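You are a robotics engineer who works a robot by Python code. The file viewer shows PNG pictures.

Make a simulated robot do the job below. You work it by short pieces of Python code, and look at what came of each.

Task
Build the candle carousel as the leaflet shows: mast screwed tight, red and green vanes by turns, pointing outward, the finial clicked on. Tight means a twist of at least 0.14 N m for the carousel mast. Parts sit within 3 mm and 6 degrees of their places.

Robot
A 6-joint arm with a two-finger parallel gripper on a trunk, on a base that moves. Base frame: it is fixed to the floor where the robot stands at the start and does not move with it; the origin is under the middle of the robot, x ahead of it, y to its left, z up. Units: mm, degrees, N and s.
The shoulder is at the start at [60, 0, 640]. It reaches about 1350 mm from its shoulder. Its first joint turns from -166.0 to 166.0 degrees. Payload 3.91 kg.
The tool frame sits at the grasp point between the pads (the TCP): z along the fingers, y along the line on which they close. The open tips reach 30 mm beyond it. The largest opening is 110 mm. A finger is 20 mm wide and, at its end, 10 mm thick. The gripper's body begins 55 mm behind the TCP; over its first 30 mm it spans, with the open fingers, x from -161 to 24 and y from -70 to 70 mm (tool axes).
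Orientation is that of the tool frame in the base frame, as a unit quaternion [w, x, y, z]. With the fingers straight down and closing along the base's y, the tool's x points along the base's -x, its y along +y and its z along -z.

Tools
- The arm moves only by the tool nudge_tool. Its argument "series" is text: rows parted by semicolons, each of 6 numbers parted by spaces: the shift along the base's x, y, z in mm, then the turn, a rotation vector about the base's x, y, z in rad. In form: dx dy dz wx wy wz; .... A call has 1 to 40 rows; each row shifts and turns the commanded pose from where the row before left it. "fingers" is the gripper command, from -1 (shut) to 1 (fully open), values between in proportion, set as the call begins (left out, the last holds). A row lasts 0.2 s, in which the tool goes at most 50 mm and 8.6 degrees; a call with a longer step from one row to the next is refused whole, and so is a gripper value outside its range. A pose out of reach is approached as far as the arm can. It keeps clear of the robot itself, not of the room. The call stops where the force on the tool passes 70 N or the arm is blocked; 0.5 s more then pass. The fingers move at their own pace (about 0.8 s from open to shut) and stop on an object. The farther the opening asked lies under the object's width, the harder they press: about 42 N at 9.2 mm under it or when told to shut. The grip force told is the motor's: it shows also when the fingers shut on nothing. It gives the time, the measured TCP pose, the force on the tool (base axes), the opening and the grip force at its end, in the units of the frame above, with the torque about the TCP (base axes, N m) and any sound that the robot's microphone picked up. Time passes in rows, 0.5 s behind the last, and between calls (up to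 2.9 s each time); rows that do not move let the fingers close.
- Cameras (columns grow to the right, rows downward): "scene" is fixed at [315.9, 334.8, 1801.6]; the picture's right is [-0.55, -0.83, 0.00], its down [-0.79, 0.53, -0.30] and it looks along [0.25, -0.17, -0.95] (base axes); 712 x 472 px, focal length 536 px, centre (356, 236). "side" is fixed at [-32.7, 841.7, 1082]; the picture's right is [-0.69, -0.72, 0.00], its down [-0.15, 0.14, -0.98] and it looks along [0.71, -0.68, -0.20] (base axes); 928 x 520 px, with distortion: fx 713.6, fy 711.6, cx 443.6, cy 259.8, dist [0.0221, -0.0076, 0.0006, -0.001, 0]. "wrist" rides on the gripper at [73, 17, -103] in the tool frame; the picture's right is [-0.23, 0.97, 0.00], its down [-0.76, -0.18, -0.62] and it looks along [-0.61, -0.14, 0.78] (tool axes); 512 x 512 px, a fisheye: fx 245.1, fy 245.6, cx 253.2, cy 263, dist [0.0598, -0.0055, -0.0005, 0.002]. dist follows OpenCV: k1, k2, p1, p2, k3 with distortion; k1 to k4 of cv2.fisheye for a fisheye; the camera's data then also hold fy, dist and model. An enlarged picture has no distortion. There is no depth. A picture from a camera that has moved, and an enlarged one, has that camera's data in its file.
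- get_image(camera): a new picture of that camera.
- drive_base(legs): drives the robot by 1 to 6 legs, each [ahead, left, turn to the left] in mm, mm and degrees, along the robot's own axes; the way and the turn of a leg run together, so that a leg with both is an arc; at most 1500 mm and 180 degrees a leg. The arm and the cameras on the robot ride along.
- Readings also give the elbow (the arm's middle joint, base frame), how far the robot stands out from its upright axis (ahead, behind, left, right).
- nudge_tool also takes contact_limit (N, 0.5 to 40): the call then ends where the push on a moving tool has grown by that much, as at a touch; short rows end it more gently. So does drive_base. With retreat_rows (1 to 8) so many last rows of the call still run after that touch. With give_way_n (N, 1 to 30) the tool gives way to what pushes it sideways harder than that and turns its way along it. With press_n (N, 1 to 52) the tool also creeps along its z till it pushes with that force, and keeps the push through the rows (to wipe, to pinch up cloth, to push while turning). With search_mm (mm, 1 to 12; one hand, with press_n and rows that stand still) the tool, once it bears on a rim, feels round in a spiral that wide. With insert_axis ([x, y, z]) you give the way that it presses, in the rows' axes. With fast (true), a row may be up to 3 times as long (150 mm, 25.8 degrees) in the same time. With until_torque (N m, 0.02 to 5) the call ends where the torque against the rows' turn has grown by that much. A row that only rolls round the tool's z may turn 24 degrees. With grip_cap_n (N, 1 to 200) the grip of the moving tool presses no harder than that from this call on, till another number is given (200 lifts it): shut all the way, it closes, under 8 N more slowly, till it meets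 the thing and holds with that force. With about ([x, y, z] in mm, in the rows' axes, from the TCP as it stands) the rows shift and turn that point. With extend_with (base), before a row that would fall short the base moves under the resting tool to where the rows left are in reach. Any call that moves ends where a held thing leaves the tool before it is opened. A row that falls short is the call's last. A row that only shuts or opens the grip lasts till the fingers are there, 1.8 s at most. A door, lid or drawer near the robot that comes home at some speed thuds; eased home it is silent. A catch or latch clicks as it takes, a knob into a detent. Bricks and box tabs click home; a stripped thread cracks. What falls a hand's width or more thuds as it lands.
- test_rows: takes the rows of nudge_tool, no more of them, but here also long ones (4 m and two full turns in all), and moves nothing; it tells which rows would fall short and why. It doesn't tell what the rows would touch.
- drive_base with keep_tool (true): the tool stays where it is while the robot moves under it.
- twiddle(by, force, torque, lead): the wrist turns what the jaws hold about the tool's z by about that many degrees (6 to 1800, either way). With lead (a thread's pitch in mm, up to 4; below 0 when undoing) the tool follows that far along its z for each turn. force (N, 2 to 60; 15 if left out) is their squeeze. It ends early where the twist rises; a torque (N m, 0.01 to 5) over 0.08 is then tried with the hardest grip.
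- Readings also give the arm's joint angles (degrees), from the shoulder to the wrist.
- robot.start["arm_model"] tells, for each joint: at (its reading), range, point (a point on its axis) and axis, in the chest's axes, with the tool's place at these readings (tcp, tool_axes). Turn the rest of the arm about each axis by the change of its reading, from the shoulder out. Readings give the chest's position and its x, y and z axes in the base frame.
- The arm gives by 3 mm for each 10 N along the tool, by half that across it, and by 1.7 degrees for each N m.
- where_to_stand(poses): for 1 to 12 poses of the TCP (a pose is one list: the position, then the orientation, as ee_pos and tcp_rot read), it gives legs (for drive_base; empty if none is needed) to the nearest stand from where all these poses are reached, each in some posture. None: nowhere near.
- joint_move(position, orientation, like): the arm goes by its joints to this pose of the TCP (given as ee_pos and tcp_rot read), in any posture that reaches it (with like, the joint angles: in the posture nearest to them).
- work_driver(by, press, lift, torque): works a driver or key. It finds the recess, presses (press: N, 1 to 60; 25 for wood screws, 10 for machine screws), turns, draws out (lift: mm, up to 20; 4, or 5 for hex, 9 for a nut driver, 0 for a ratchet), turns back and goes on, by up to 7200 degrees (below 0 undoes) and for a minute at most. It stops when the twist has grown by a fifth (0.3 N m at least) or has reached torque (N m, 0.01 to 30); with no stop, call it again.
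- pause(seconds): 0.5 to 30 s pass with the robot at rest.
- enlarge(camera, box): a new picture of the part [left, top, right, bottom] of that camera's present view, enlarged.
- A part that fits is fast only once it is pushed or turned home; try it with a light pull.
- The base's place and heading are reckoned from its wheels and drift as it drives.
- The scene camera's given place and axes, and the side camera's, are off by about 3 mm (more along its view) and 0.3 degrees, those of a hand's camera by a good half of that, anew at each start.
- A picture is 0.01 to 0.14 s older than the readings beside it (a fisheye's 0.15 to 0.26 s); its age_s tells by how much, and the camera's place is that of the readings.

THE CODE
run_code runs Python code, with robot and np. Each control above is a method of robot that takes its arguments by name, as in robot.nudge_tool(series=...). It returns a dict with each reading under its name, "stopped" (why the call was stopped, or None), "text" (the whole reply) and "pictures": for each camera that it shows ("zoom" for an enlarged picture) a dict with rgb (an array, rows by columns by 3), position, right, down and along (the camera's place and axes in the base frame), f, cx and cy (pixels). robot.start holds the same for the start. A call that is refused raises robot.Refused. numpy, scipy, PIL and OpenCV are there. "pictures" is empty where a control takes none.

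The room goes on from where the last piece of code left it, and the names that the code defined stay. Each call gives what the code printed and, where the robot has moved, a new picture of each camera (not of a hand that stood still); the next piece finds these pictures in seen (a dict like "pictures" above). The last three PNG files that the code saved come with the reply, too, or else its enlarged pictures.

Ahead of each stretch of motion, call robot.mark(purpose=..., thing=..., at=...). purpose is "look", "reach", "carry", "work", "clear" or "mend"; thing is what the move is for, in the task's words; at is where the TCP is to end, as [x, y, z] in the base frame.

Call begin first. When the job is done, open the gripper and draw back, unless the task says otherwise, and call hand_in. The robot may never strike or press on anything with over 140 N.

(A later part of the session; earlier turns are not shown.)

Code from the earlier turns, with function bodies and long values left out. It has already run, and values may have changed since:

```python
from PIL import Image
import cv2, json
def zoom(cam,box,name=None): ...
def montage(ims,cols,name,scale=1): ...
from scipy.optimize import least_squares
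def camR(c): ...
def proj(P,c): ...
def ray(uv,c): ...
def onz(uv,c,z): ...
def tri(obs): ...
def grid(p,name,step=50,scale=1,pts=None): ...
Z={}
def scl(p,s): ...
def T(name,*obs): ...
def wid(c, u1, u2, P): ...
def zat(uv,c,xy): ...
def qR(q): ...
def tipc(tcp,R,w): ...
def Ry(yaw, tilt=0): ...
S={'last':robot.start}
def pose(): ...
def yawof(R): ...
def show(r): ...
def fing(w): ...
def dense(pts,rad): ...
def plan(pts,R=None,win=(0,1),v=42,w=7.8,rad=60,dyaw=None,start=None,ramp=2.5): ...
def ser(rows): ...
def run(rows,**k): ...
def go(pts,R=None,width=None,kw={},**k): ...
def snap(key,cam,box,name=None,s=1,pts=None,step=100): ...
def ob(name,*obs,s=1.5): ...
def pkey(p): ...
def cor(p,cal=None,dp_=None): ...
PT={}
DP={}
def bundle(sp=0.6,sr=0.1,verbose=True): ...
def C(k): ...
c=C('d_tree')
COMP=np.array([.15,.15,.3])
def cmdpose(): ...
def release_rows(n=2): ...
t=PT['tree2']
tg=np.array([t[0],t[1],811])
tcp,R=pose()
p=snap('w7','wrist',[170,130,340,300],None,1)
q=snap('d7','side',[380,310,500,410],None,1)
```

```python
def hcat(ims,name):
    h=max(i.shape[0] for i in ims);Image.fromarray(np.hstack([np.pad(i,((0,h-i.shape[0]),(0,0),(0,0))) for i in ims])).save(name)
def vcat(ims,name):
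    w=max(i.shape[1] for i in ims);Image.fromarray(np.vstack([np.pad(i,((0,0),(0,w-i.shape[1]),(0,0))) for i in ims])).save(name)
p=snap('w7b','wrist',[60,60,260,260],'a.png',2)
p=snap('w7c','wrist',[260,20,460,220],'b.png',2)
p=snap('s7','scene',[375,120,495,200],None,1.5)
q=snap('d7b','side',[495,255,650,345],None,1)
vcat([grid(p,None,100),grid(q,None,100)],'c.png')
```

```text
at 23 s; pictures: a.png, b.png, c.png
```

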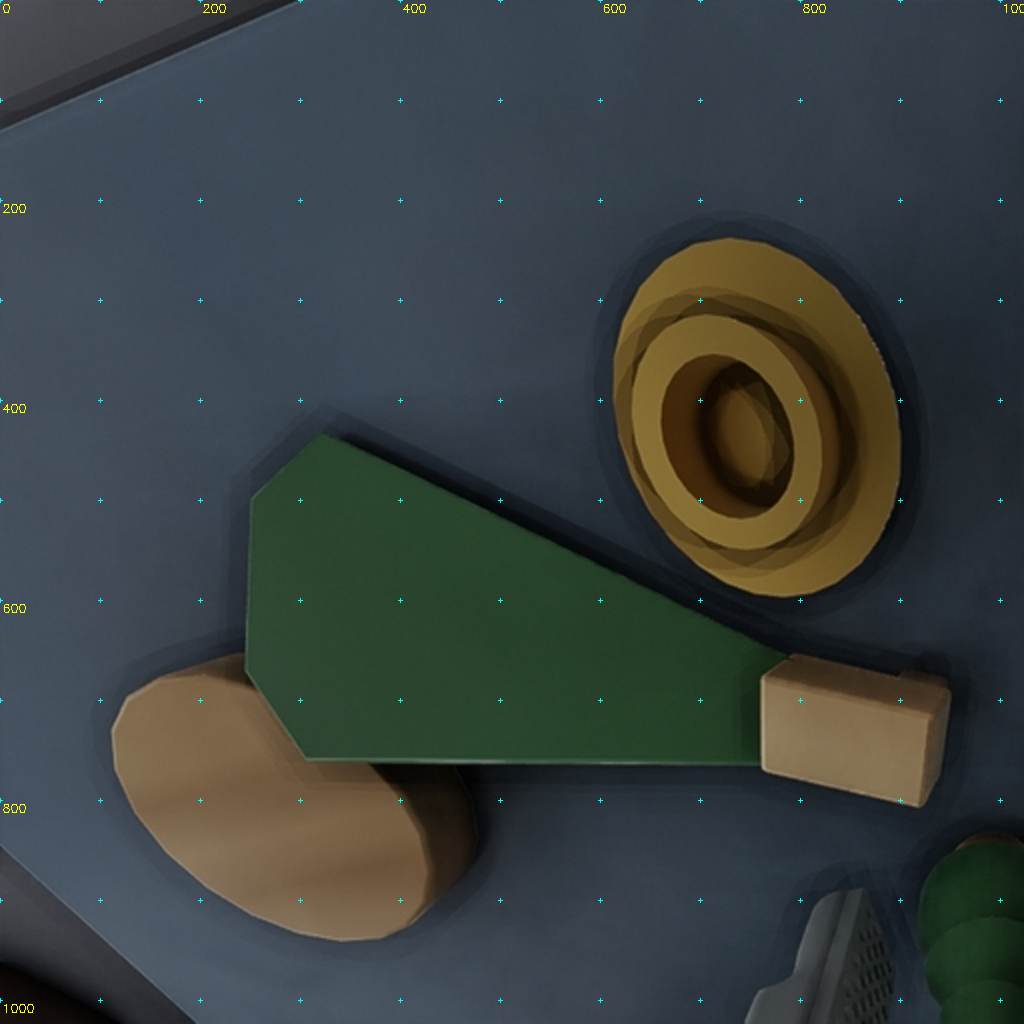

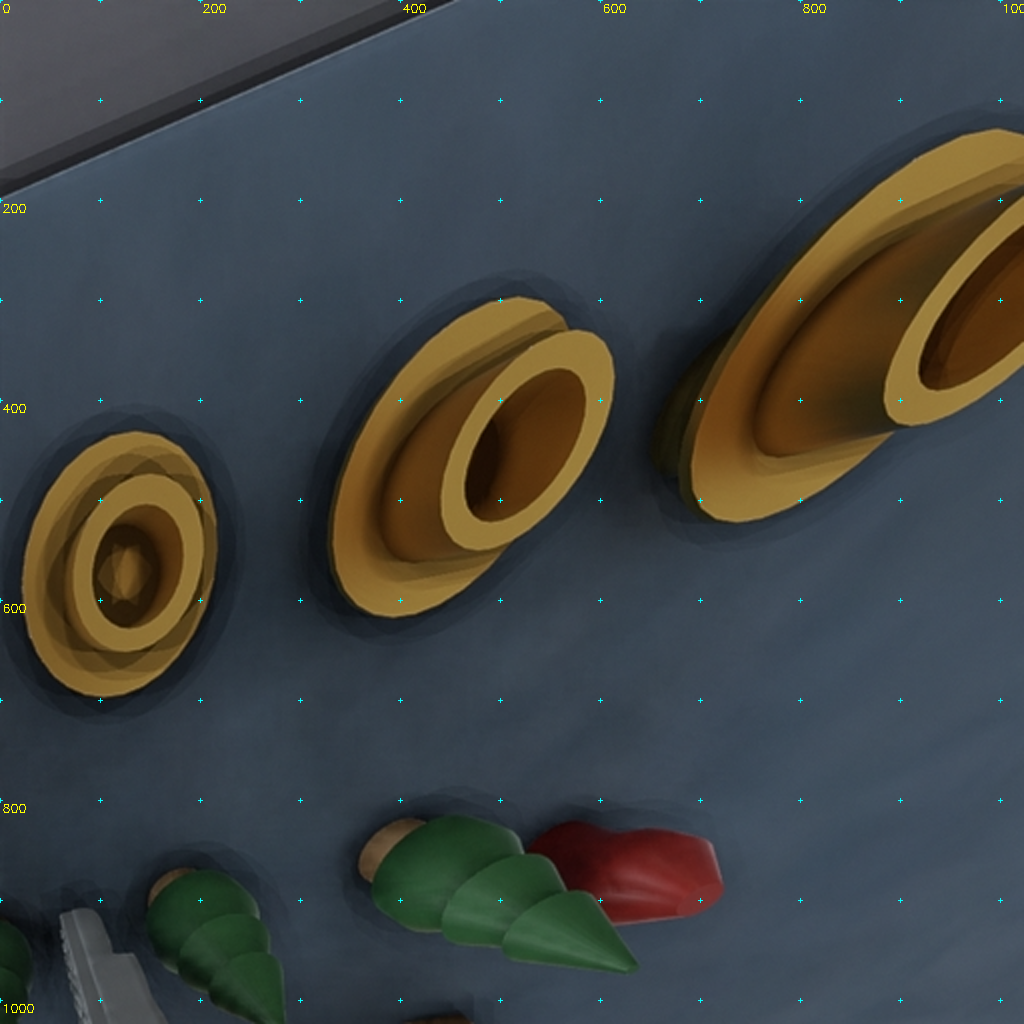

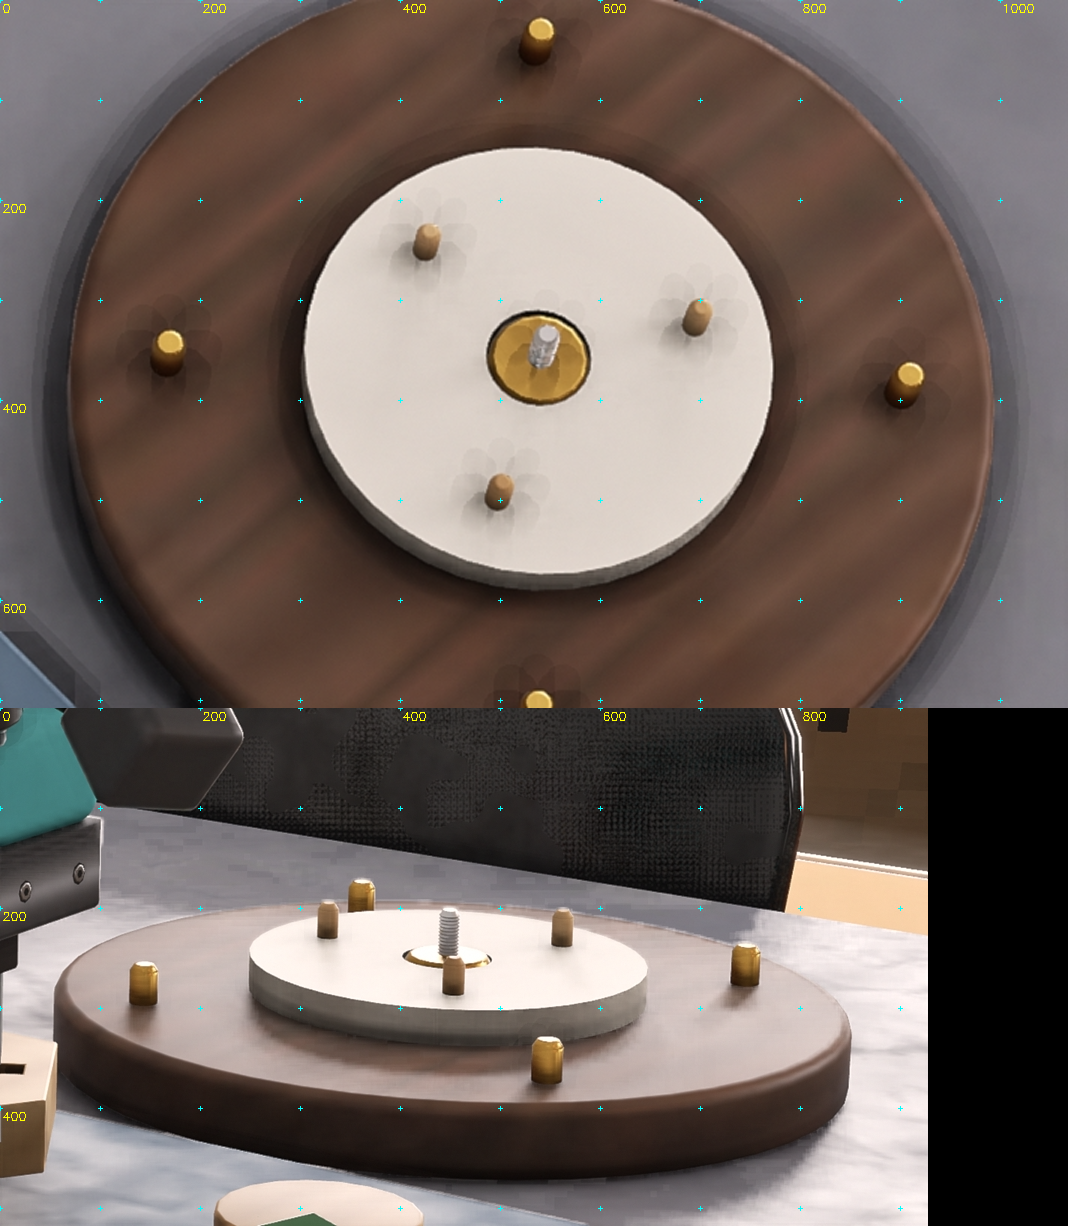

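```python
ob('hold3',('w7b',(728,438)),s=2.5);ob('hold2',('w7c',(138,567)),s=2.5);ob('hold1',('w7c',(524,447)),s=3)
ob('tree2',('w7',(250,461)),s=1.5);ob('tree0',('w7c',(634,967)),s=2)
for i,(a,b,c_) in enumerate([((705,323),(759,116),(307,759)),((757,358),(799,141),(247,671)),((780,461),(838,190),(252,499)),((750,519),(830,218),(322,433))]): ob('v2_%d'%i,('s_v2',a),('d_tree',b),('w7b',c_),s=2)
ob('g0',('s7',(501,481)),('d7b',(454,250)));ob('g1',('s7',(700,306)),('d7b',(563,202)));ob('g2',('s7',(429,231)),('d7b',(328,194)))
ob('b1',('s7',(541,28)),('d7b',(362,173)))
ob('T:b1:1:-1',('d7b',(26,182)));ob('T:b2:1:-1',('d7b',(79,165)))
bundle()
tcp,R=pose();dp_=DP[pkey(Z['w7'])];true=tcp+dp_[:3]
print([PT['g%d'%i] for i in range(3)],R.inv().apply(PT['tree2']-true))
off=R.inv().apply(PT['tree2']-[0,0,65.2]-true);off[1]=0;print(off)
r=run([np.zeros(6)],fingers=-1)
Rt=Ry(8.5);tg=PT['g1']+[0,0,4]-Rt.apply(off)
if 22<r['width']<30:
    robot.mark(purpose='carry',thing='tree',at=(tg-[0,0,14]).tolist())
    tcp,R=pose()
    r=go([[tcp[0],tcp[1],900],[tg[0],tg[1],900],tg],Rt,rad=45)
    print(tg)
    p=snap('w8','wrist',[150,110,350,310],'a.png',2)
    q=snap('d8','side',[510,250,640,325],'b.png',1)
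```

```text
{'scene': array([ 4.26,  0.01, -4.44, -0.04,  0.1 , -0.16]), 'side': array([ 2.53, -0.12, -0.79, -0.13, -0.02,  0.03]), 'wrist': array([-0.24, -0.86,  2.04,  0.06,  0.02, -0.01])}
{(np.float64(308.2), np.float64(509.0), np.float64(1047.9)): array([-0.24, -0.74,  0.17,  0.02, -0.41,  0.04]), (np.float64(548.2), np.float64(239.5), np.float64(810.7)): array([ 0.18,  0.76,  0.49, -0.12,  0.18, -0.02]), (np.float64(560.5), np.float64(494.9), np.float64(846.2)): array([ 0.98,  0.3 , -0.51,  0.02,  0.07,  0.06]), (np.float64(562.9), np.float64(497.8), np.float64(812.7)): array([ 0., -0., -0.,  0., -0., -0.]), (np.float64(638.2), np.float64(-90.6), np.float64(838.1)): array([ 0.49, -0.55,  0.04, -0.09,  0.08, -0.02]), (np.float64(642.6), np.float64(-91.6), np.float64(835.7)): array([-1.34,  0.49, -0.26, -0.  ,  0.01, -0.04])}
{'b1': array([ 24.09,  25.11, -64.05]), 'b2': array([ 23.97,  45.9 , -63.99]), 'fs': array([  5.46,  15.53, -48.57]), 'tc': array([ 8.52,  1.1 , 28.74]), 'ti': array([ 0.  ,  1.64, 30.09]), 'to': array([ 0.  ,  9.12, 30.04])}
rms 0.5327652340701078
  big dp2 w0 [0.08 2.98]
  big T:tc:1:-1 w2 [ 6.69 -4.06]
  big T:b1:1:-1 d7b [3.54 0.93]
  big T:b2:1:-1 d7b [ 3.88 -0.06]
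[array([605.33, -45.69, 799.22]), array([ 615.42, -110.62,  799.53]), array([666.45, -69.19, 799.78])] [  0.56   0.9  -24.68]
[ 0.57  0.   40.52]
t 23.4 pos [548.5, 239.3, 810.3] yaw 8.4 z-axis [-0.002, 0.002, -1.0] F [0.0, 0.7, 0.6] T [-0.01, 0.0, -0.02] w 25.5 gf 42.0 stop None
    mean force: [0.12, -0.08, -0.2] | joints allow a turn about the tool's z of: [150.0, -190.0]
t 27.4 pos [618.2, -109.3, 847.1] yaw 8.4 z-axis [0.0, -0.004, -1.0] F [0.2, 0.9, -0.3] T [0.01, 0.0, 0.0] w 25.5 gf 41.8 stop None
    joints allow a turn about the tool's z of: [190.0, -150.0]
[ 615.98 -110.54  844.05]
at 27 s; pictures: scene, wrist, side, a.png, b.png
```

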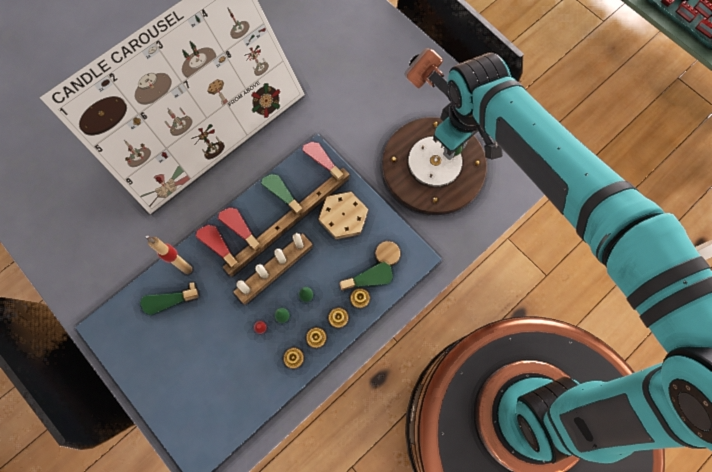

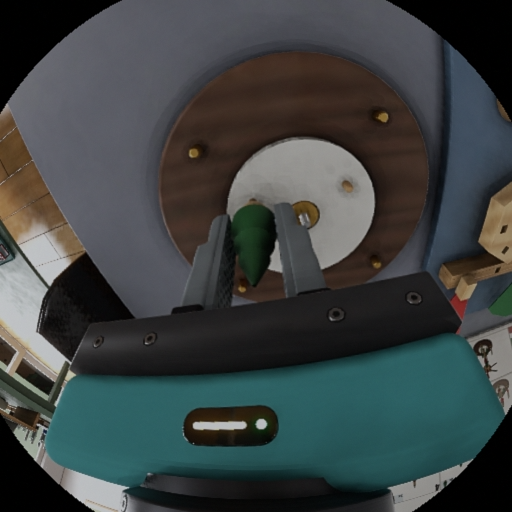

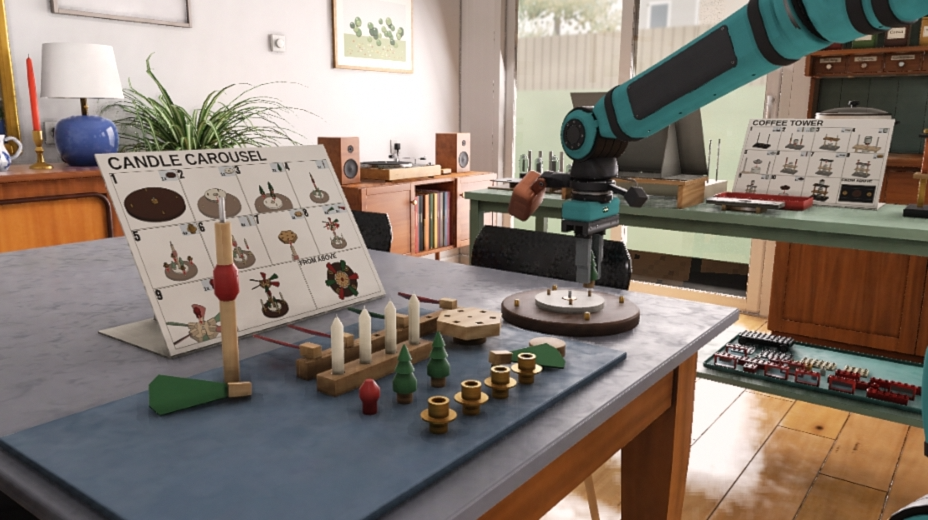

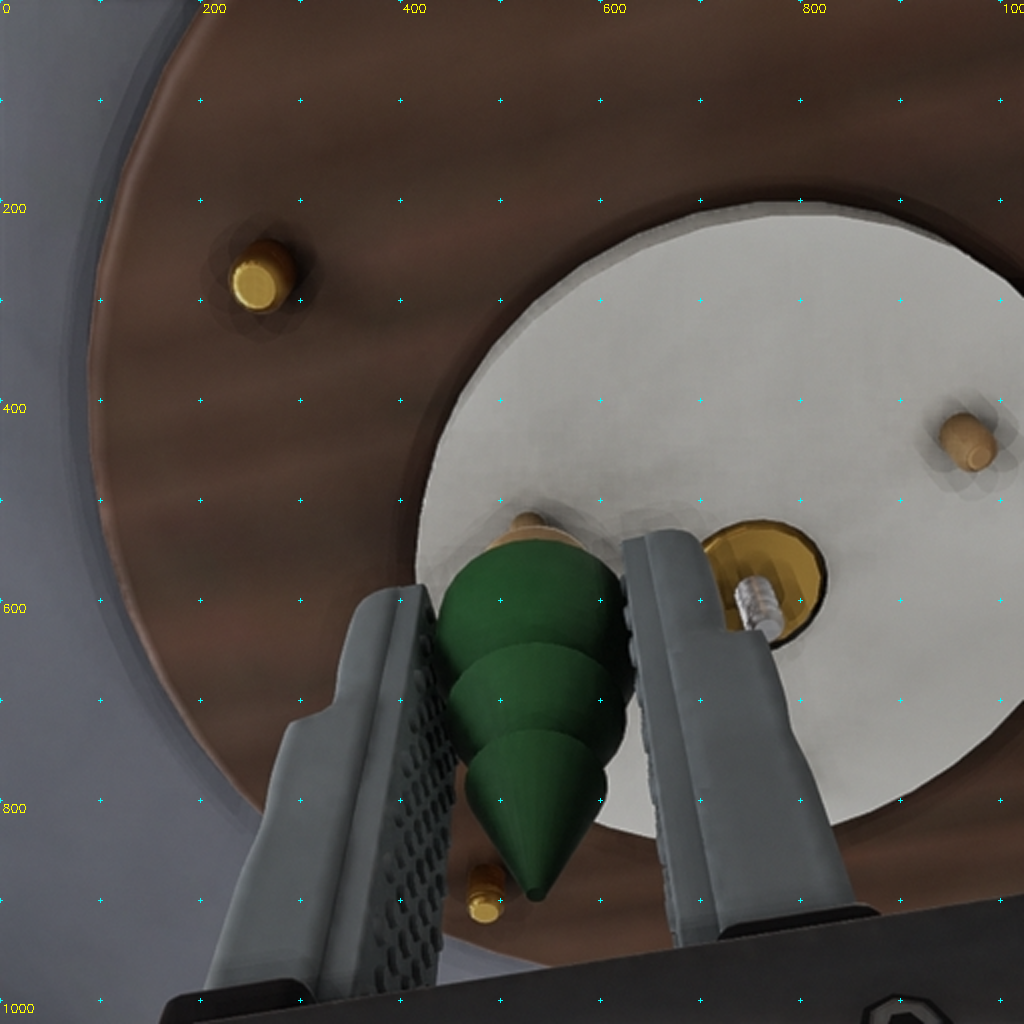

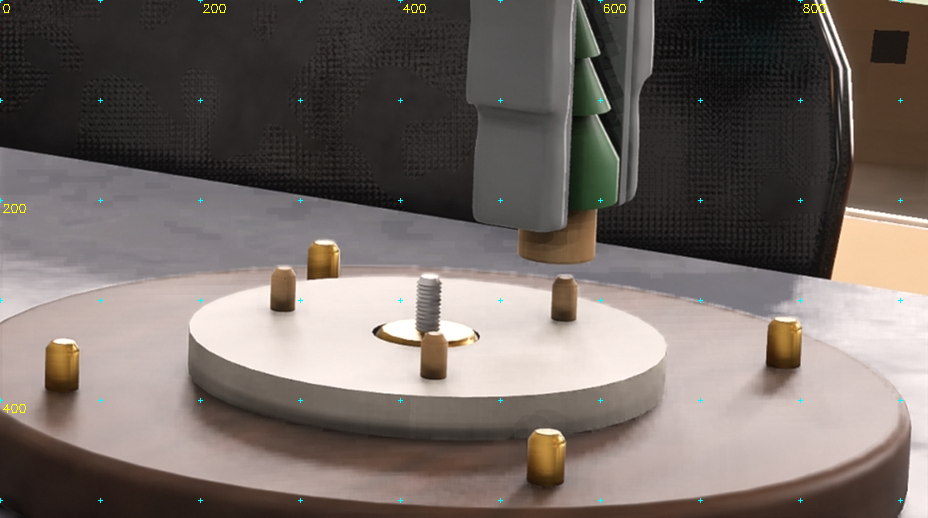

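```python
from scipy.ndimage import map_coordinates, gaussian_filter
PROF={'bpeg':[(4,-10),(4,-1.2),(2.9,0)],'dpeg':[(3,-10),(3,-2),(1.8,0)],'stud':[(3,-13),(3,-.9),(2.1,0)],
 'tree':[(8.9,0),(8.9,12.4),(13.1,12.4),(13.1,21),(7.2,34.4),(10.7,34.4),(4.6,47.6),(7.6,47.6),(0.9,65.2)],
 'holder':[(9,0),(9,15),(17.6,15),(17.6,16.8),(10.2,16.8),(10.2,31.6)],
 'candle':[(6.85,0),(6.85,75),(1.8,85)],
 'finial':[(7.6,0),(7.6,13),(10.8,20),(10.8,25.6),(4,36)]}
def frame(ax):
    ax=ax/np.linalg.norm(ax);e1=np.cross([0,1,0],ax);e1/=np.linalg.norm(e1);return np.array([e1,np.cross(ax,e1),ax]).T
def inside_sor(X,prof,o,ax,eps=0.25):
    q=X-o;h=q@ax;r=np.sqrt(np.maximum((q*q).sum(-1)-h*h,0));pr=np.array(prof,float)
    hh=pr[:,1]+np.arange(len(pr))*1e-6
    rr=np.minimum(np.interp(h-eps*.5,hh,pr[:,0],left=-1,right=-1),np.interp(h+eps*.5,hh,pr[:,0],left=-1,right=-1))
    return r<rr-eps
def inside_hand(X,p,m=1.0):
    q=(X-p['tcp'])@p['R'].as_matrix();x,y,z=q[...,0],np.abs(q[...,1]),q[...,2];w=p['w']/2
    f=(np.abs(x)<10+m)&(y>w-0.3)&(y<w+10+m+4*(z<3))&(z<30+m)&(z>-56)
    b=(np.abs(x)<24+m)&(y<62)&(z<-54)&(z>-130)
    c=(np.abs(x)<11+m)&(y>w-1)&(y<w+17)&(z<-42)&(z>-56)
    return f|b|c
TS=np.r_[np.linspace(.8,30,50),np.linspace(31,140,80)]
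def sor_edges(prof,o,ax,cam,inner=(),step=1.0):
    F=frame(ax);c=F.T@(cam-o);pts=[];tan=[]
    for (r0,h0),(r1,h1) in zip(prof[:-1],prof[1:]):
        if abs(h1-h0)<0.5:continue
        k=(r1-r0)/(h1-h0);cs=(r0+k*(c[2]-h0))/np.hypot(c[0],c[1])
        if abs(cs)<1:
            for sg in(-1,1):
                a=np.arctan2(c[1],c[0])+sg*np.arccos(cs)
                for t in np.linspace(0,1,max(3,int(abs(h1-h0)/step)+2))[1:-1]:
                    r=r0+t*(r1-r0);pts.append([r*np.cos(a),r*np.sin(a),h0+t*(h1-h0)]);tan.append([k*np.cos(a),k*np.sin(a),1])
    P=[(0,prof[0][1])]+list(prof)+[(0,prof[-1][1])]
    for i in range(1,len(P)-1):
        r,h=P[i]
        if r<1.2:continue
        n0=np.array([P[i][1]-P[i-1][1],-(P[i][0]-P[i-1][0])]);n1=np.array([P[i+1][1]-P[i][1],-(P[i+1][0]-P[i][0])])
        if n0[0]*n1[1]-n0[1]*n1[0]<=0:continue
        for a in np.linspace(0,2*np.pi,int(2*np.pi*r/step)+6,endpoint=False):
            u=np.array([np.cos(a),np.sin(a)]);v=c-[r*u[0],r*u[1],h];vv=np.array([v[:2]@u,v[2]])
            if (n0@vv>0)!=(n1@vv>0): pts.append([r*u[0],r*u[1],h]);tan.append([-u[1],u[0],0])
    for r,h in inner:
        for a in np.linspace(0,2*np.pi,int(2*np.pi*r/step)+6,endpoint=False): pts.append([r*np.cos(a),r*np.sin(a),h]);tan.append([-np.sin(a),np.cos(a),0])
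    return np.array(pts),np.array(tan)
def visible(X,cam,sors,p,hand=True):
    d=cam-X;d/=np.linalg.norm(d,axis=1)[:,None];Y=X[:,None]+d[:,None]*TS[None,:,None]
    hid=inside_hand(Y,p).any(1) if hand else np.zeros(len(X),bool)
    for prof,o,ax in sors: hid|=inside_sor(Y,prof,o,ax).any(1)
    return ~hid
def smooth(p):
    if 'sm' not in p: p['sm']=gaussian_filter(np.sqrt(p['rgb'].astype(np.float32)+4),(1,1,0))
    return p['sm']
def find_edges(p,uv,nn,L):
    s=np.arange(-L,L+.01,.5);xy=uv[:,None]+nn[:,None]*s[None,:,None];im=smooth(p)
    v=np.stack([map_coordinates(im[...,k],[xy[...,1],xy[...,0]],order=1,mode='nearest') for k in range(3)],-1)
    g=np.linalg.norm(np.gradient(v,axis=1),axis=-1);w=g*np.exp(-.5*(s/L*1.1)**2);j=np.clip(w.argmax(1),1,len(s)-2);i=np.arange(len(uv))
    a,b,c=g[i,j-1],g[i,j],g[i,j+1];ok=(b>=a)&(b>=c)&(b>0.06)
    return s[j]+.5*np.clip(.5*(a-c)/np.minimum(a-2*b+c,-1e-9),-1,1),ok*np.minimum(1,b/0.25)
def axof(t): 
    a=np.array([np.tan(np.radians(t[0])),np.tan(np.radians(t[1])),1]);return a/np.linalg.norm(a)
UP=np.array([0,0,1.])
def fit(keys,parts,statics,Ls=(2.5,2,1.5,1,.7,.5),out=None,freecam=True,hand=True,crop=None):
    # parts: list of dict(prof,o,t,so,st,inner); statics: list of (prof,o[,inner])
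    x=np.zeros(6+5*len(parts));sig=np.r_[[1.2]*3 if freecam else [1e-3]*3,[.12]*3 if freecam else [1e-3]*3,np.concatenate([np.r_[[q.get('so',4)]*3,[q.get('st',1)]*2] for q in parts]) if parts else []]
    def objs(x): return [(q['prof'],q['o']+x[6+5*i:9+5*i],axof(q.get('t',np.zeros(2))+x[9+5*i:11+5*i]),q.get('inner',())) for i,q in enumerate(parts)]+[(s[0],np.array(s[1]),UP,s[2] if len(s)>2 else ()) for s in statics]
    for L in Ls:
        O=objs(x);data=[]
        for k in keys:
            p=Z[k];c=cor(p,None,x[:6]);H,W=p['rgb'].shape[:2]
            for j,(prof,o,ax,inn) in enumerate(O):
                if p['cam']!='wrist' and j>=len(parts) and not out:continue
                P,Tn=sor_edges(prof,o,ax,c['position'],inn,step=1.0 if max(r for r,h in prof)<30 else 4)
                if not len(P):continue
                F=frame(ax);X=o+P@F.T;uv=proj(X,c);m=(uv[:,0]>6)&(uv[:,0]<W-6)&(uv[:,1]>6)&(uv[:,1]<H-6)
                if not m.any():continue
                m[m]=visible(X[m],c['position'],[q[:3] for q in O],p,hand)
                if not m.any():continue
                P,X,uv=P[m],X[m],uv[m];t2=proj(X+.05*Tn[m]@F.T,c)-uv;nn=np.c_[-t2[:,1],t2[:,0]];nn/=np.linalg.norm(nn,axis=1)[:,None]+1e-12
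                ppm=c['f']/np.median((X-c['position'])@c['along'])
                e,w=find_edges(p,uv,nn,max(2.5,np.ceil(L*ppm)));data.append((k,j,P,uv+nn*e[:,None],nn,w,ppm))
        def res(x):
            O=objs(x);R_=[];cs={k:cor(Z[k],None,x[:6]) for k in keys}
            for k,j,P,tg,nn,w,ppm in data:
                X=O[j][1]+P@frame(O[j][2]).T;R_.append(((proj(X,cs[k])-tg)*nn).sum(1)*w/ppm/(0.15+L*.2))
            return np.concatenate(R_+[x/sig*1.5])
        x=least_squares(res,x,loss='cauchy',f_scale=1.0).x
    O=objs(x)
    if out:
        ims=[]
        for k in keys:
            im=Z[k]['rgb'].copy();c=cor(Z[k],None,x[:6]);al=[]
            if Z[k]['cam']=='wrist': im=(255*(im/255.)**.7).astype(np.uint8)
            for kk,j,P,tg,nn,w,ppm in data:
                if kk!=k:continue
                for u in proj(O[j][1]+P@frame(O[j][2]).T,c):
                    cv2.circle(im,(int(u[0]*16),int(u[1]*16)),14,(255,0,255) if j<len(parts) else (0,255,255),-1,cv2.LINE_AA,4);al.append(u)
            if al:
                al=np.array(al);lo=np.maximum(al.min(0)-40,0).astype(int);hi=(al.max(0)+40).astype(int);im=im[lo[1]:hi[1],lo[0]:hi[0]]
            if max(im.shape)>760: s_=760/max(im.shape);im=cv2.resize(im,None,fx=s_,fy=s_,interpolation=cv2.INTER_AREA)
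            ims.append(im)
        hcat(ims,out)
    return x[:6],[(O[i][1],parts[i].get('t',np.zeros(2))+x[9+5*i:11+5*i]) for i in range(len(parts))]
ST={}
for i in range(4):ST['b%d'%i]=(PROF['bpeg'],PT['b%d'%i])
ST['stud']=(PROF['stud'],PT['b4'])
for i in range(3):ST['g%d'%i]=(PROF['dpeg'],PT['g%d'%i])
tcp,R=pose()
dpc,res_=fit(['w8','d8'],[dict(prof=PROF['tree'],o=tcp+R.apply(off))],list(ST.values()),out='a.png')
print(dpc,res_,PT['g1']-res_[0][0],R.inv().apply(res_[0][0]-tcp-dpc[:3]))
```

```text
[ 0.64  0.57  1.06 -0.66  0.05 -0.03] [(array([ 616.73, -109.42,  806.52]), array([-0.37,  0.49]))] [-1.31 -1.2  -6.99] [ 2.17 -0.21 41.64]
at 27 s; pictures: a.png
```

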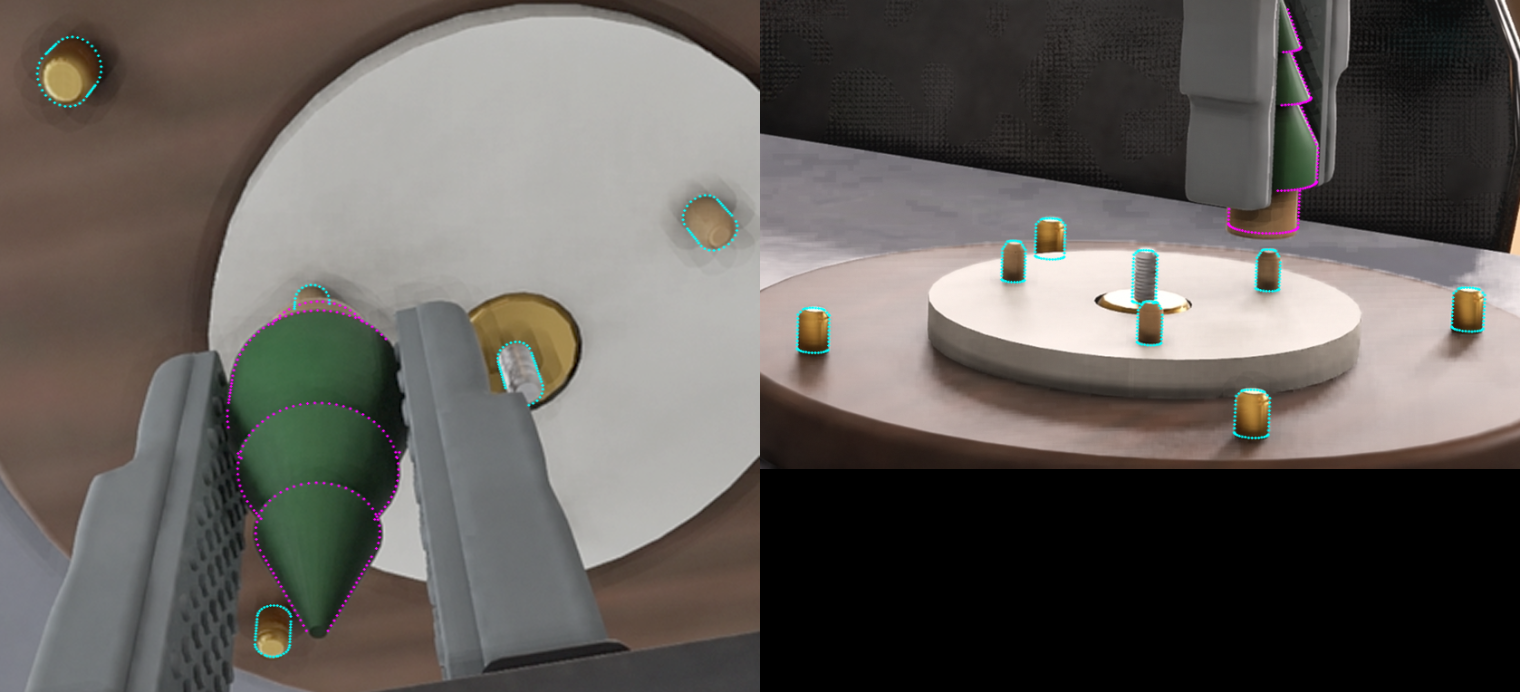

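```python
PROF['tree']=[(8.9,0),(8.9,13.4),(13.1,13.4),(13.1,22),(7.2,35.4),(10.7,35.4),(4.6,48.6),(7.6,48.6),(0.9,66.6)]
def insert(dxy,gap,depth,lim=6,extra=2.0,step=2.5):
    rows=[[dxy[0],dxy[1],-min(2.0,max(gap-2.5,0)),0,0,0]]
    rest=gap+depth+extra+rows[0][2];n=int(np.ceil(rest/step))
    rows+=[[0,0,-rest/n,0,0,0]]*n
    return run(rows,contact_limit=lim)
z0=pose()[0][2]
r=insert([-1.3,-1.2],6,10);print('sank',z0-pose()[0][2])
q=snap('d9','side',[510,250,640,325],'b.png',1)
```

```text
t 29.8 pos [616.0, -110.8, 830.4] yaw 8.4 z-axis [0.0, -0.004, -1.0] F [1.1, -0.4, 1.5] T [0.0, -0.01, 0.01] w 25.5 gf 42.0 stop stopped in row 8: the force on the tool changed by as much as was asked; the commanded pose now lies on the row's line, as far along as the tool got
    joints allow a turn about the tool's z of: [190.0, -150.0] | stopped in row 8: the force on the tool changed by as much as was asked; the commanded pose now lies on the row's line, as far along as the tool got
sank 16.700000000000045
at 30 s; pictures: scene, wrist, side, b.png
```

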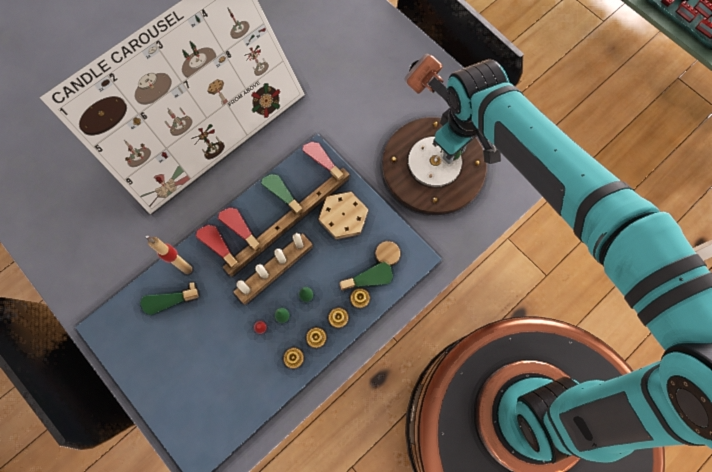

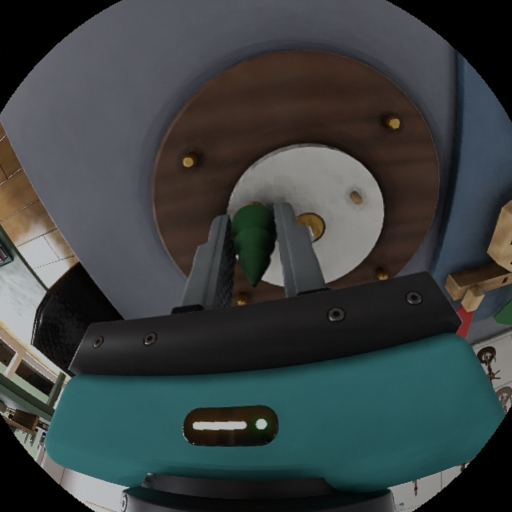

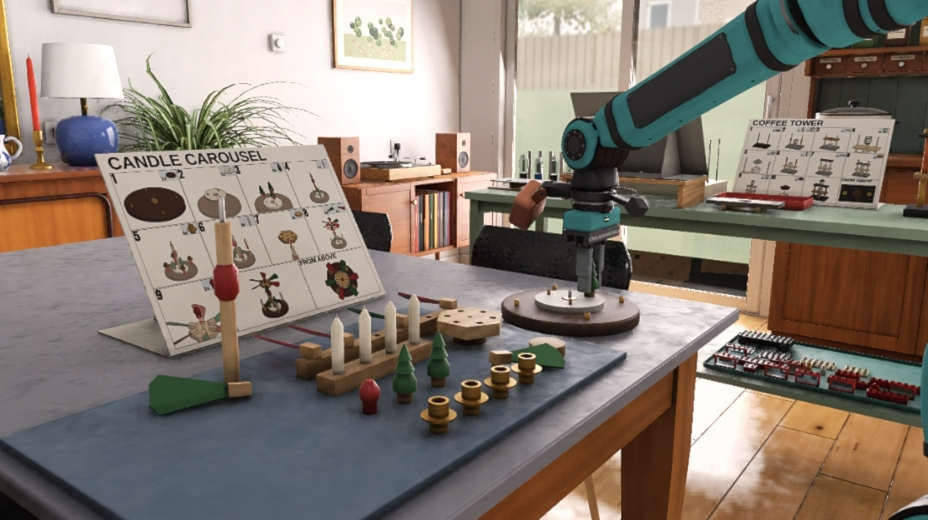

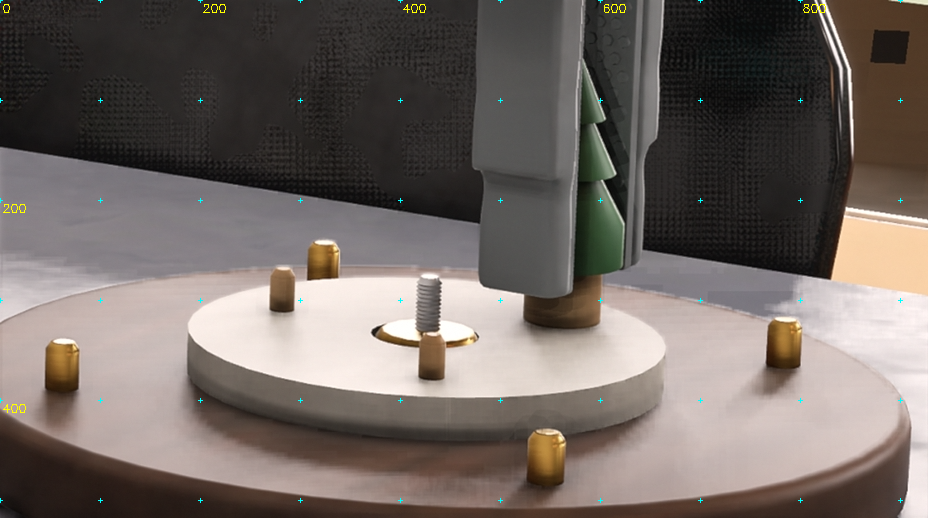

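```python
robot.mark(purpose='work',thing='tree',at=(pose()[0]-[0,0,.5]).tolist())
r=run([np.zeros(6)]*3,press_n=15)
q=snap('d9','side',[510,250,640,325],'b.png',1)
```

```text
t 30.5 pos [616.1, -110.8, 830.4] yaw 8.4 z-axis [-0.002, -0.002, -1.0] F [-3.4, 0.5, 16.6] T [0.05, 0.14, 0.01] w 25.5 gf 42.0 stop None
    mean force: [-0.4, -0.63, 9.99] | joints allow a turn about the tool's z of: [190.0, -150.0]
at 31 s; pictures: scene, wrist, side, b.png
```

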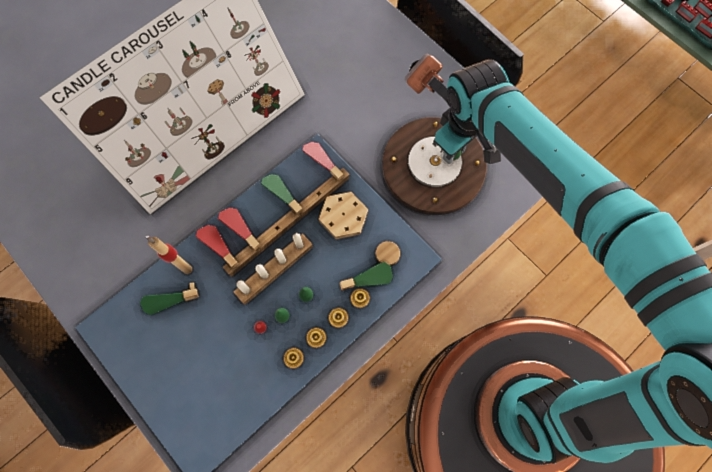

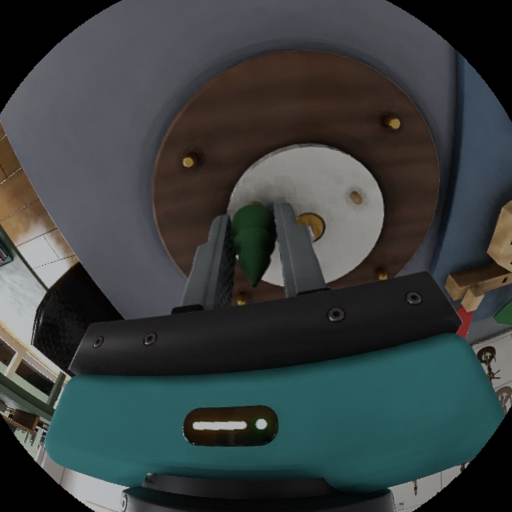

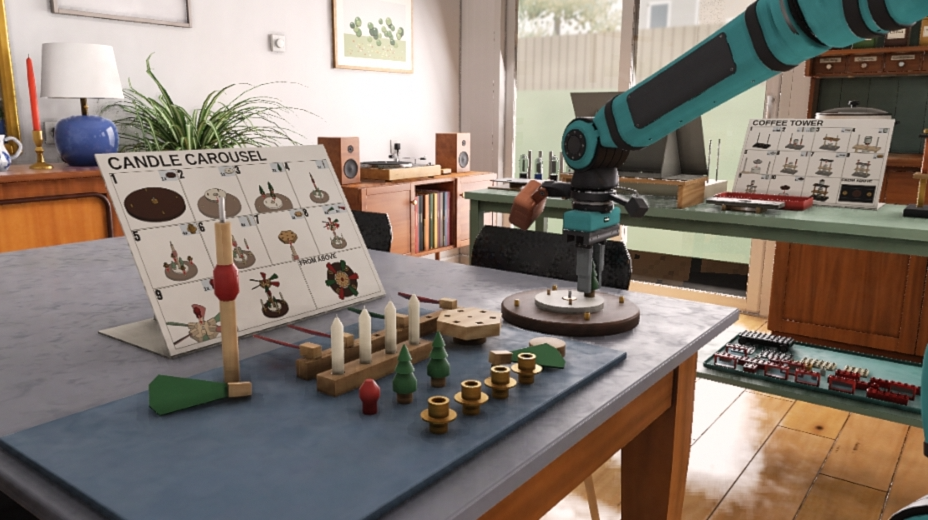

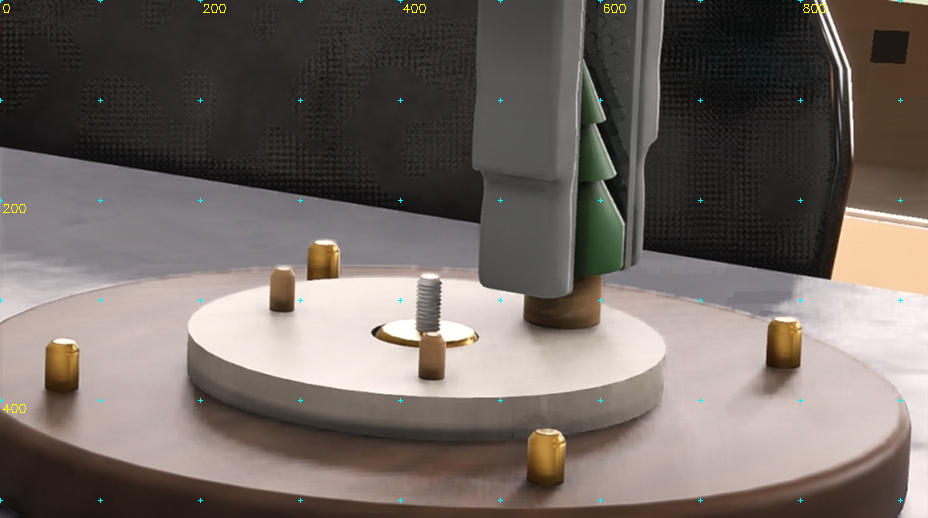

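```python
def leave_and_reach(thing_old,thing,tg,Rt,width,zup,zdown=None,win=(0.15,0.75),rad=40,via=[],dyaw=None):
    tcp,R=pose();zdown=zdown or zup
    robot.mark(purpose='clear',thing=thing_old,at=[tcp[0],tcp[1],zup])
    rel=release_rows(1)
    rows=plan([[tcp[0],tcp[1],zup]]+via+[[tg[0],tg[1],zdown],tg],Rt,win=win,rad=rad,dyaw=dyaw)
    k=int(np.argmax(S['plan'][0][:,2]>zup-rad*.8))
    r=run(rel+list(rows[:k]),fingers=fing(width[0]))
    if r['stopped']:return r
    robot.mark(purpose='reach',thing=thing,at=list(map(float,tg)))
    tcp,R=pose()
    return go([[tcp[0],tcp[1],zup]][:int(zup-tcp[2]>12)]+via+[[tg[0],tg[1],zdown],tg],Rt,width=width[1],win=(max(0,win[0]-.1),win[1]),rad=rad,dyaw=dyaw)
def whole(thing,tg,Rt,width,zup,zdown=None,win=(0.15,0.75),rad=40,via=[],dyaw=None):
    # let go and flow on to the next grasp in one call
    tcp,R=pose();zdown=zdown or zup
    robot.mark(purpose='reach',thing=thing,at=list(map(float,tg)))
    rows=plan([[tcp[0],tcp[1],zup]]+via+[[tg[0],tg[1],zdown],tg],Rt,win=win,rad=rad,dyaw=dyaw)
    return run(release_rows(1)+list(rows),fingers=fing(width))
t=PT['tree1'];tg=np.array([t[0],t[1],811])
r=leave_and_reach('tree','tree',tg,Ry(8.5),(44,44),915,895)
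p=snap('w10','wrist',[150,110,350,310],None,2)
dpc,res_=fit(['w10'],[dict(prof=PROF['tree'],o=t-[0,0,66.2],so=3,st=.05)],[],freecam=False,out='a.png')
tcp,R=pose();print(res_,R.inv().apply(res_[0][0]-tcp))
q=snap('s10','scene',[375,120,495,200],None,1.5);q2=snap('d10','side',[510,250,640,325],None,1)
dpc,rr=fit(['s10','d10'],[dict(prof=PROF['dpeg'],o=PT[k],so=1,st=.01) for k in('g0','g2')]+[dict(prof=PROF['tree'],o=PT['g1']-[0,0,10],so=1,st=1)],[ST[k] for k in ('b0','b1','b2','b3','stud')],freecam=False,out='b.png');print(rr)
```

```text
t 32.2 pos [613.5, -103.0, 900.2] yaw 8.4 z-axis [0.002, -0.006, -1.0] F [0.7, -0.1, -0.3] T [-0.01, 0.01, 0.02] w 44.3 gf 0.1 stop None
    joints allow a turn about the tool's z of: [190.0, -150.0]
t 36.2 pos [538.2, 300.1, 813.6] yaw 8.5 z-axis [-0.002, 0.004, -1.0] F [0.3, -0.4, 0.3] T [0.01, 0.03, -0.02] w 44.3 gf 0.1 stop None
    joints allow a turn about the tool's z of: [150.0, -190.0]
[(array([538.69, 298.03, 771.48]), array([-0.02,  0.  ]))] [-0.25 -2.3  42.11]
[(array([605.24, -45.07, 799.53]), array([-0.,  0.])), (array([666.82, -69.32, 798.87]), array([-0.,  0.])), (array([ 615.1 , -109.53,  790.  ]), array([-0.5 ,  0.15]))]
at 36 s; pictures: scene, wrist, side, a.png, b.png
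```

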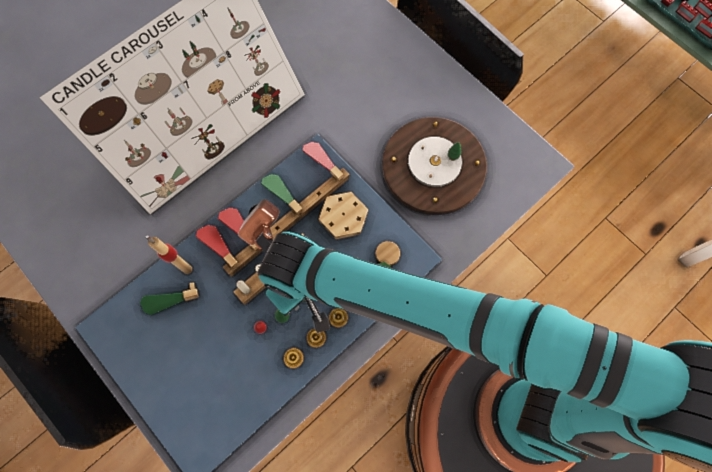

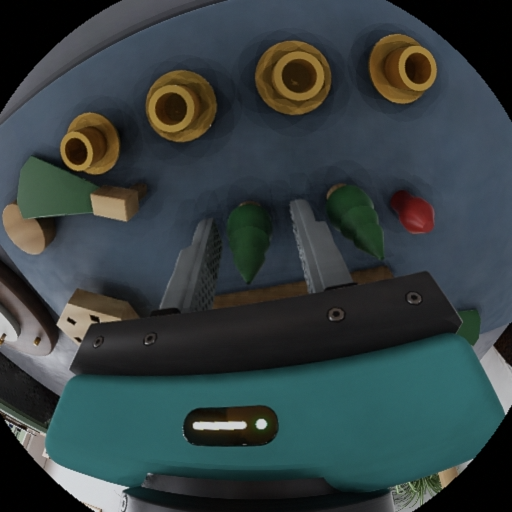

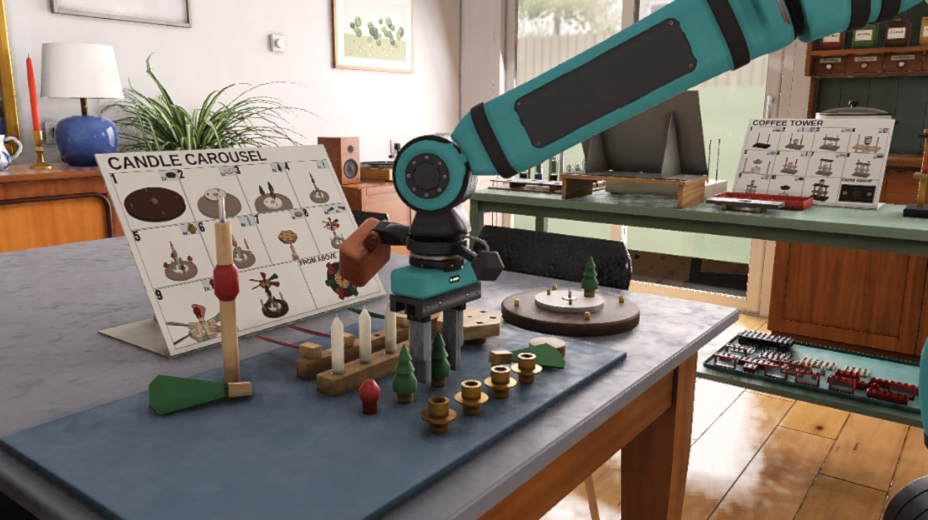

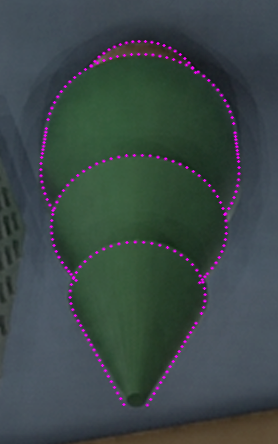

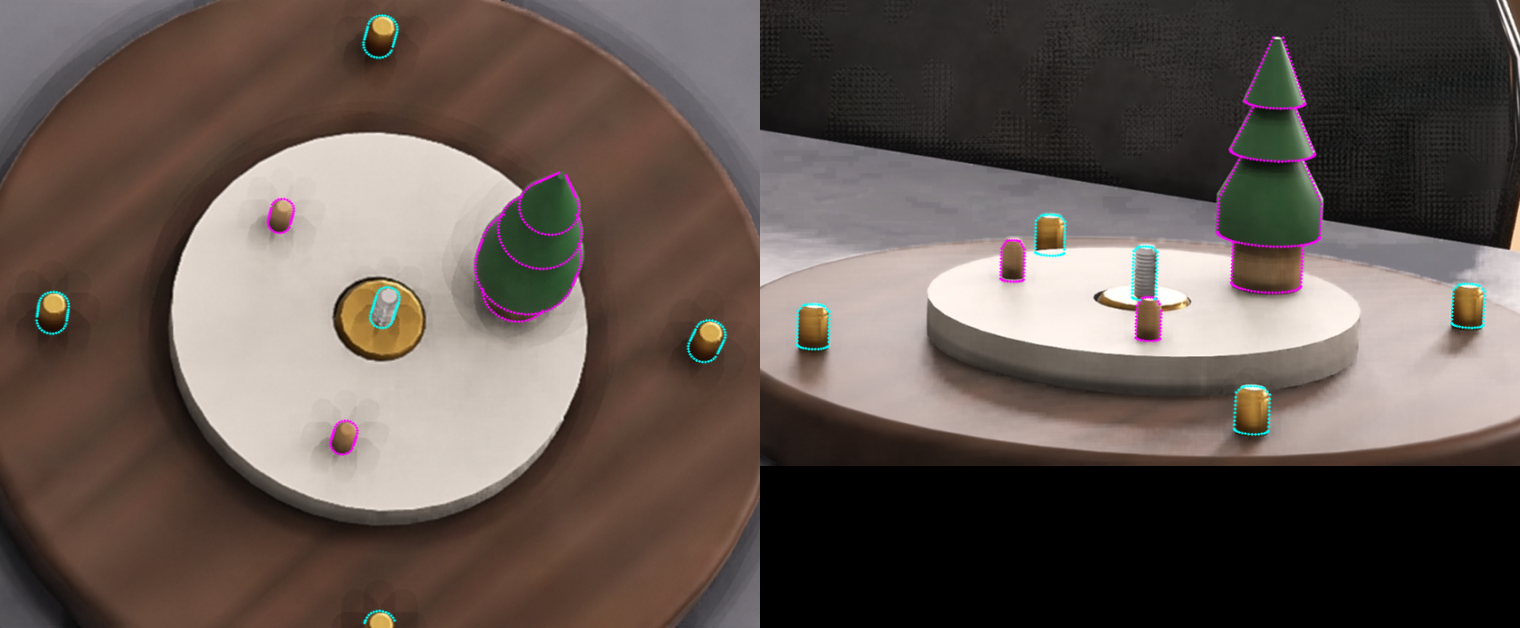

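```python
for k,q in zip(('g0','g2'),rr): PT[k]=q[0];ST[k]=(PROF['dpeg'],q[0])
ST['g1']=(PROF['tree'],rr[2][0])
# track the commanded pose; it lags about 1.2 mm in z against the last direction of travel
S['cmd']=pose()[0]+[0,0.8,-1.3]
def run(rows,**k):
    rows=[np.array(r,float) for r in rows]
    while rows:
        part=rows[:40];r=robot.nudge_tool(series=ser(part),**k);rows=rows[40:];show(r)
        m=np.array(r['ee_pos'],float);F=np.array(r['force'],float)
        if r['stopped'] or 'press_n' in k or 'give_way_n' in k or 'about' in k:
            S['cmd']=m-(F*COMP if np.linalg.norm(F)>2.5 else 0)
        else:
            S['cmd']=S['cmd']+np.sum(part,0)[:3]
            e=m-S['cmd']
            if np.linalg.norm(F)<2.5: S['cmd'][:2]+=0.4*e[:2];S['cmd'][2]+=0.5*(e[2]-np.clip(e[2],-1.2,1.2))
            print('    meas-cmd',e)
        if r['stopped']:break
    return r
def go(pts,R=None,width=None,kw={},**k):
    rows=plan(pts,R,start=(S['cmd'].copy(),pose()[1]),**k);kk=dict(kw)
    if width is not None:kk['fingers']=fing(width)
    return run(rows,**kk)
def letgo(thing,width,zup,side=(0,0)):
    tcp,R=pose();robot.mark(purpose='clear',thing=thing,at=[tcp[0]+side[0],tcp[1]+side[1],zup])
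    d=tcp-S['cmd'];rows=plan([[tcp[0]+side[0],tcp[1]+side[1],zup]],R,start=(tcp,R),ramp=2)
    return run([np.r_[d,0,0,0],np.zeros(6)]+list(rows),fingers=fing(width))
def reach(thing,tg,Rt,width,ztrav,purpose='reach',rad=40,win=(0,0.7),via=[],up=True,at=None,**k):
    c=S['cmd'];robot.mark(purpose=purpose,thing=thing,at=list(map(float,tg if at is None else at)))
    pts=([[c[0],c[1],ztrav]] if up and ztrav-c[2]>15 else [])+list(via)+[[tg[0],tg[1],ztrav],np.array(tg)-[0,0,1]]
    return go(pts,Rt,width=width,rad=rad,win=win,**k)
def measure(key,prof,off,statics,wbox=[150,110,350,310],dbox=[510,250,640,325],st=.7,inner=()):
    snap('w'+key,'wrist',wbox,None,2);snap('d'+key,'side',dbox,None,1)
    tcp,R=pose()
    dpc,res_=fit(['w'+key,'d'+key],[dict(prof=PROF[prof],o=tcp+R.apply(off),st=st,inner=inner)],statics,out='a.png')
    print('cam',dpc,'part',res_[0],'in hand',R.inv().apply(res_[0][0]-tcp-dpc[:3]));return res_[0][0]
tcp,R=pose()
r=run([np.r_[R.apply([0,-1.8,2.0]),0,0,0],np.zeros(6)],fingers=-1)
off=np.array([1.0,0,41.5]);Rt=Ry(8.5);tg=PT['g2']+[0,0,4]-Rt.apply(off)
if 22<r['width']<30:
    r=reach('tree',tg,Rt,None,915,'carry',at=tg-[0,0,14]);print(tg)
    o=measure('11','tree',off,list(ST.values()));print(PT['g2']-o)
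```

```text
t 37.0 pos [539.3, 298.3, 812.2] yaw 8.5 z-axis [-0.002, 0.004, -1.0] F [-0.4, 1.6, 3.5] T [0.05, 0.02, 0.0] w 25.3 gf 42.2 stop None
    joints allow a turn about the tool's z of: [150.0, -190.0]
    meas-cmd [ 0.84 -0.83  1.91]
t 41.3 pos [668.6, -70.2, 843.4] yaw 8.5 z-axis [0.002, 0.0, -1.0] F [0.2, -0.1, -0.3] T [0.0, 0.01, 0.01] w 25.3 gf 42.0 stop None
    joints allow a turn about the tool's z of: [180.0, -150.0]
    meas-cmd [ 0.79 -1.03  0.03]
[667.81 -69.17 844.37]
cam [ 0.84 -1.67  1.38  0.05 -0.01  0.12] part (array([669.3 , -70.93, 799.85]), array([-0.27, -0.07])) in hand [ 0.09  0.97 44.94]
[-2.48  1.61 -0.98]
at 41 s; pictures: scene, wrist, side, a.png
```

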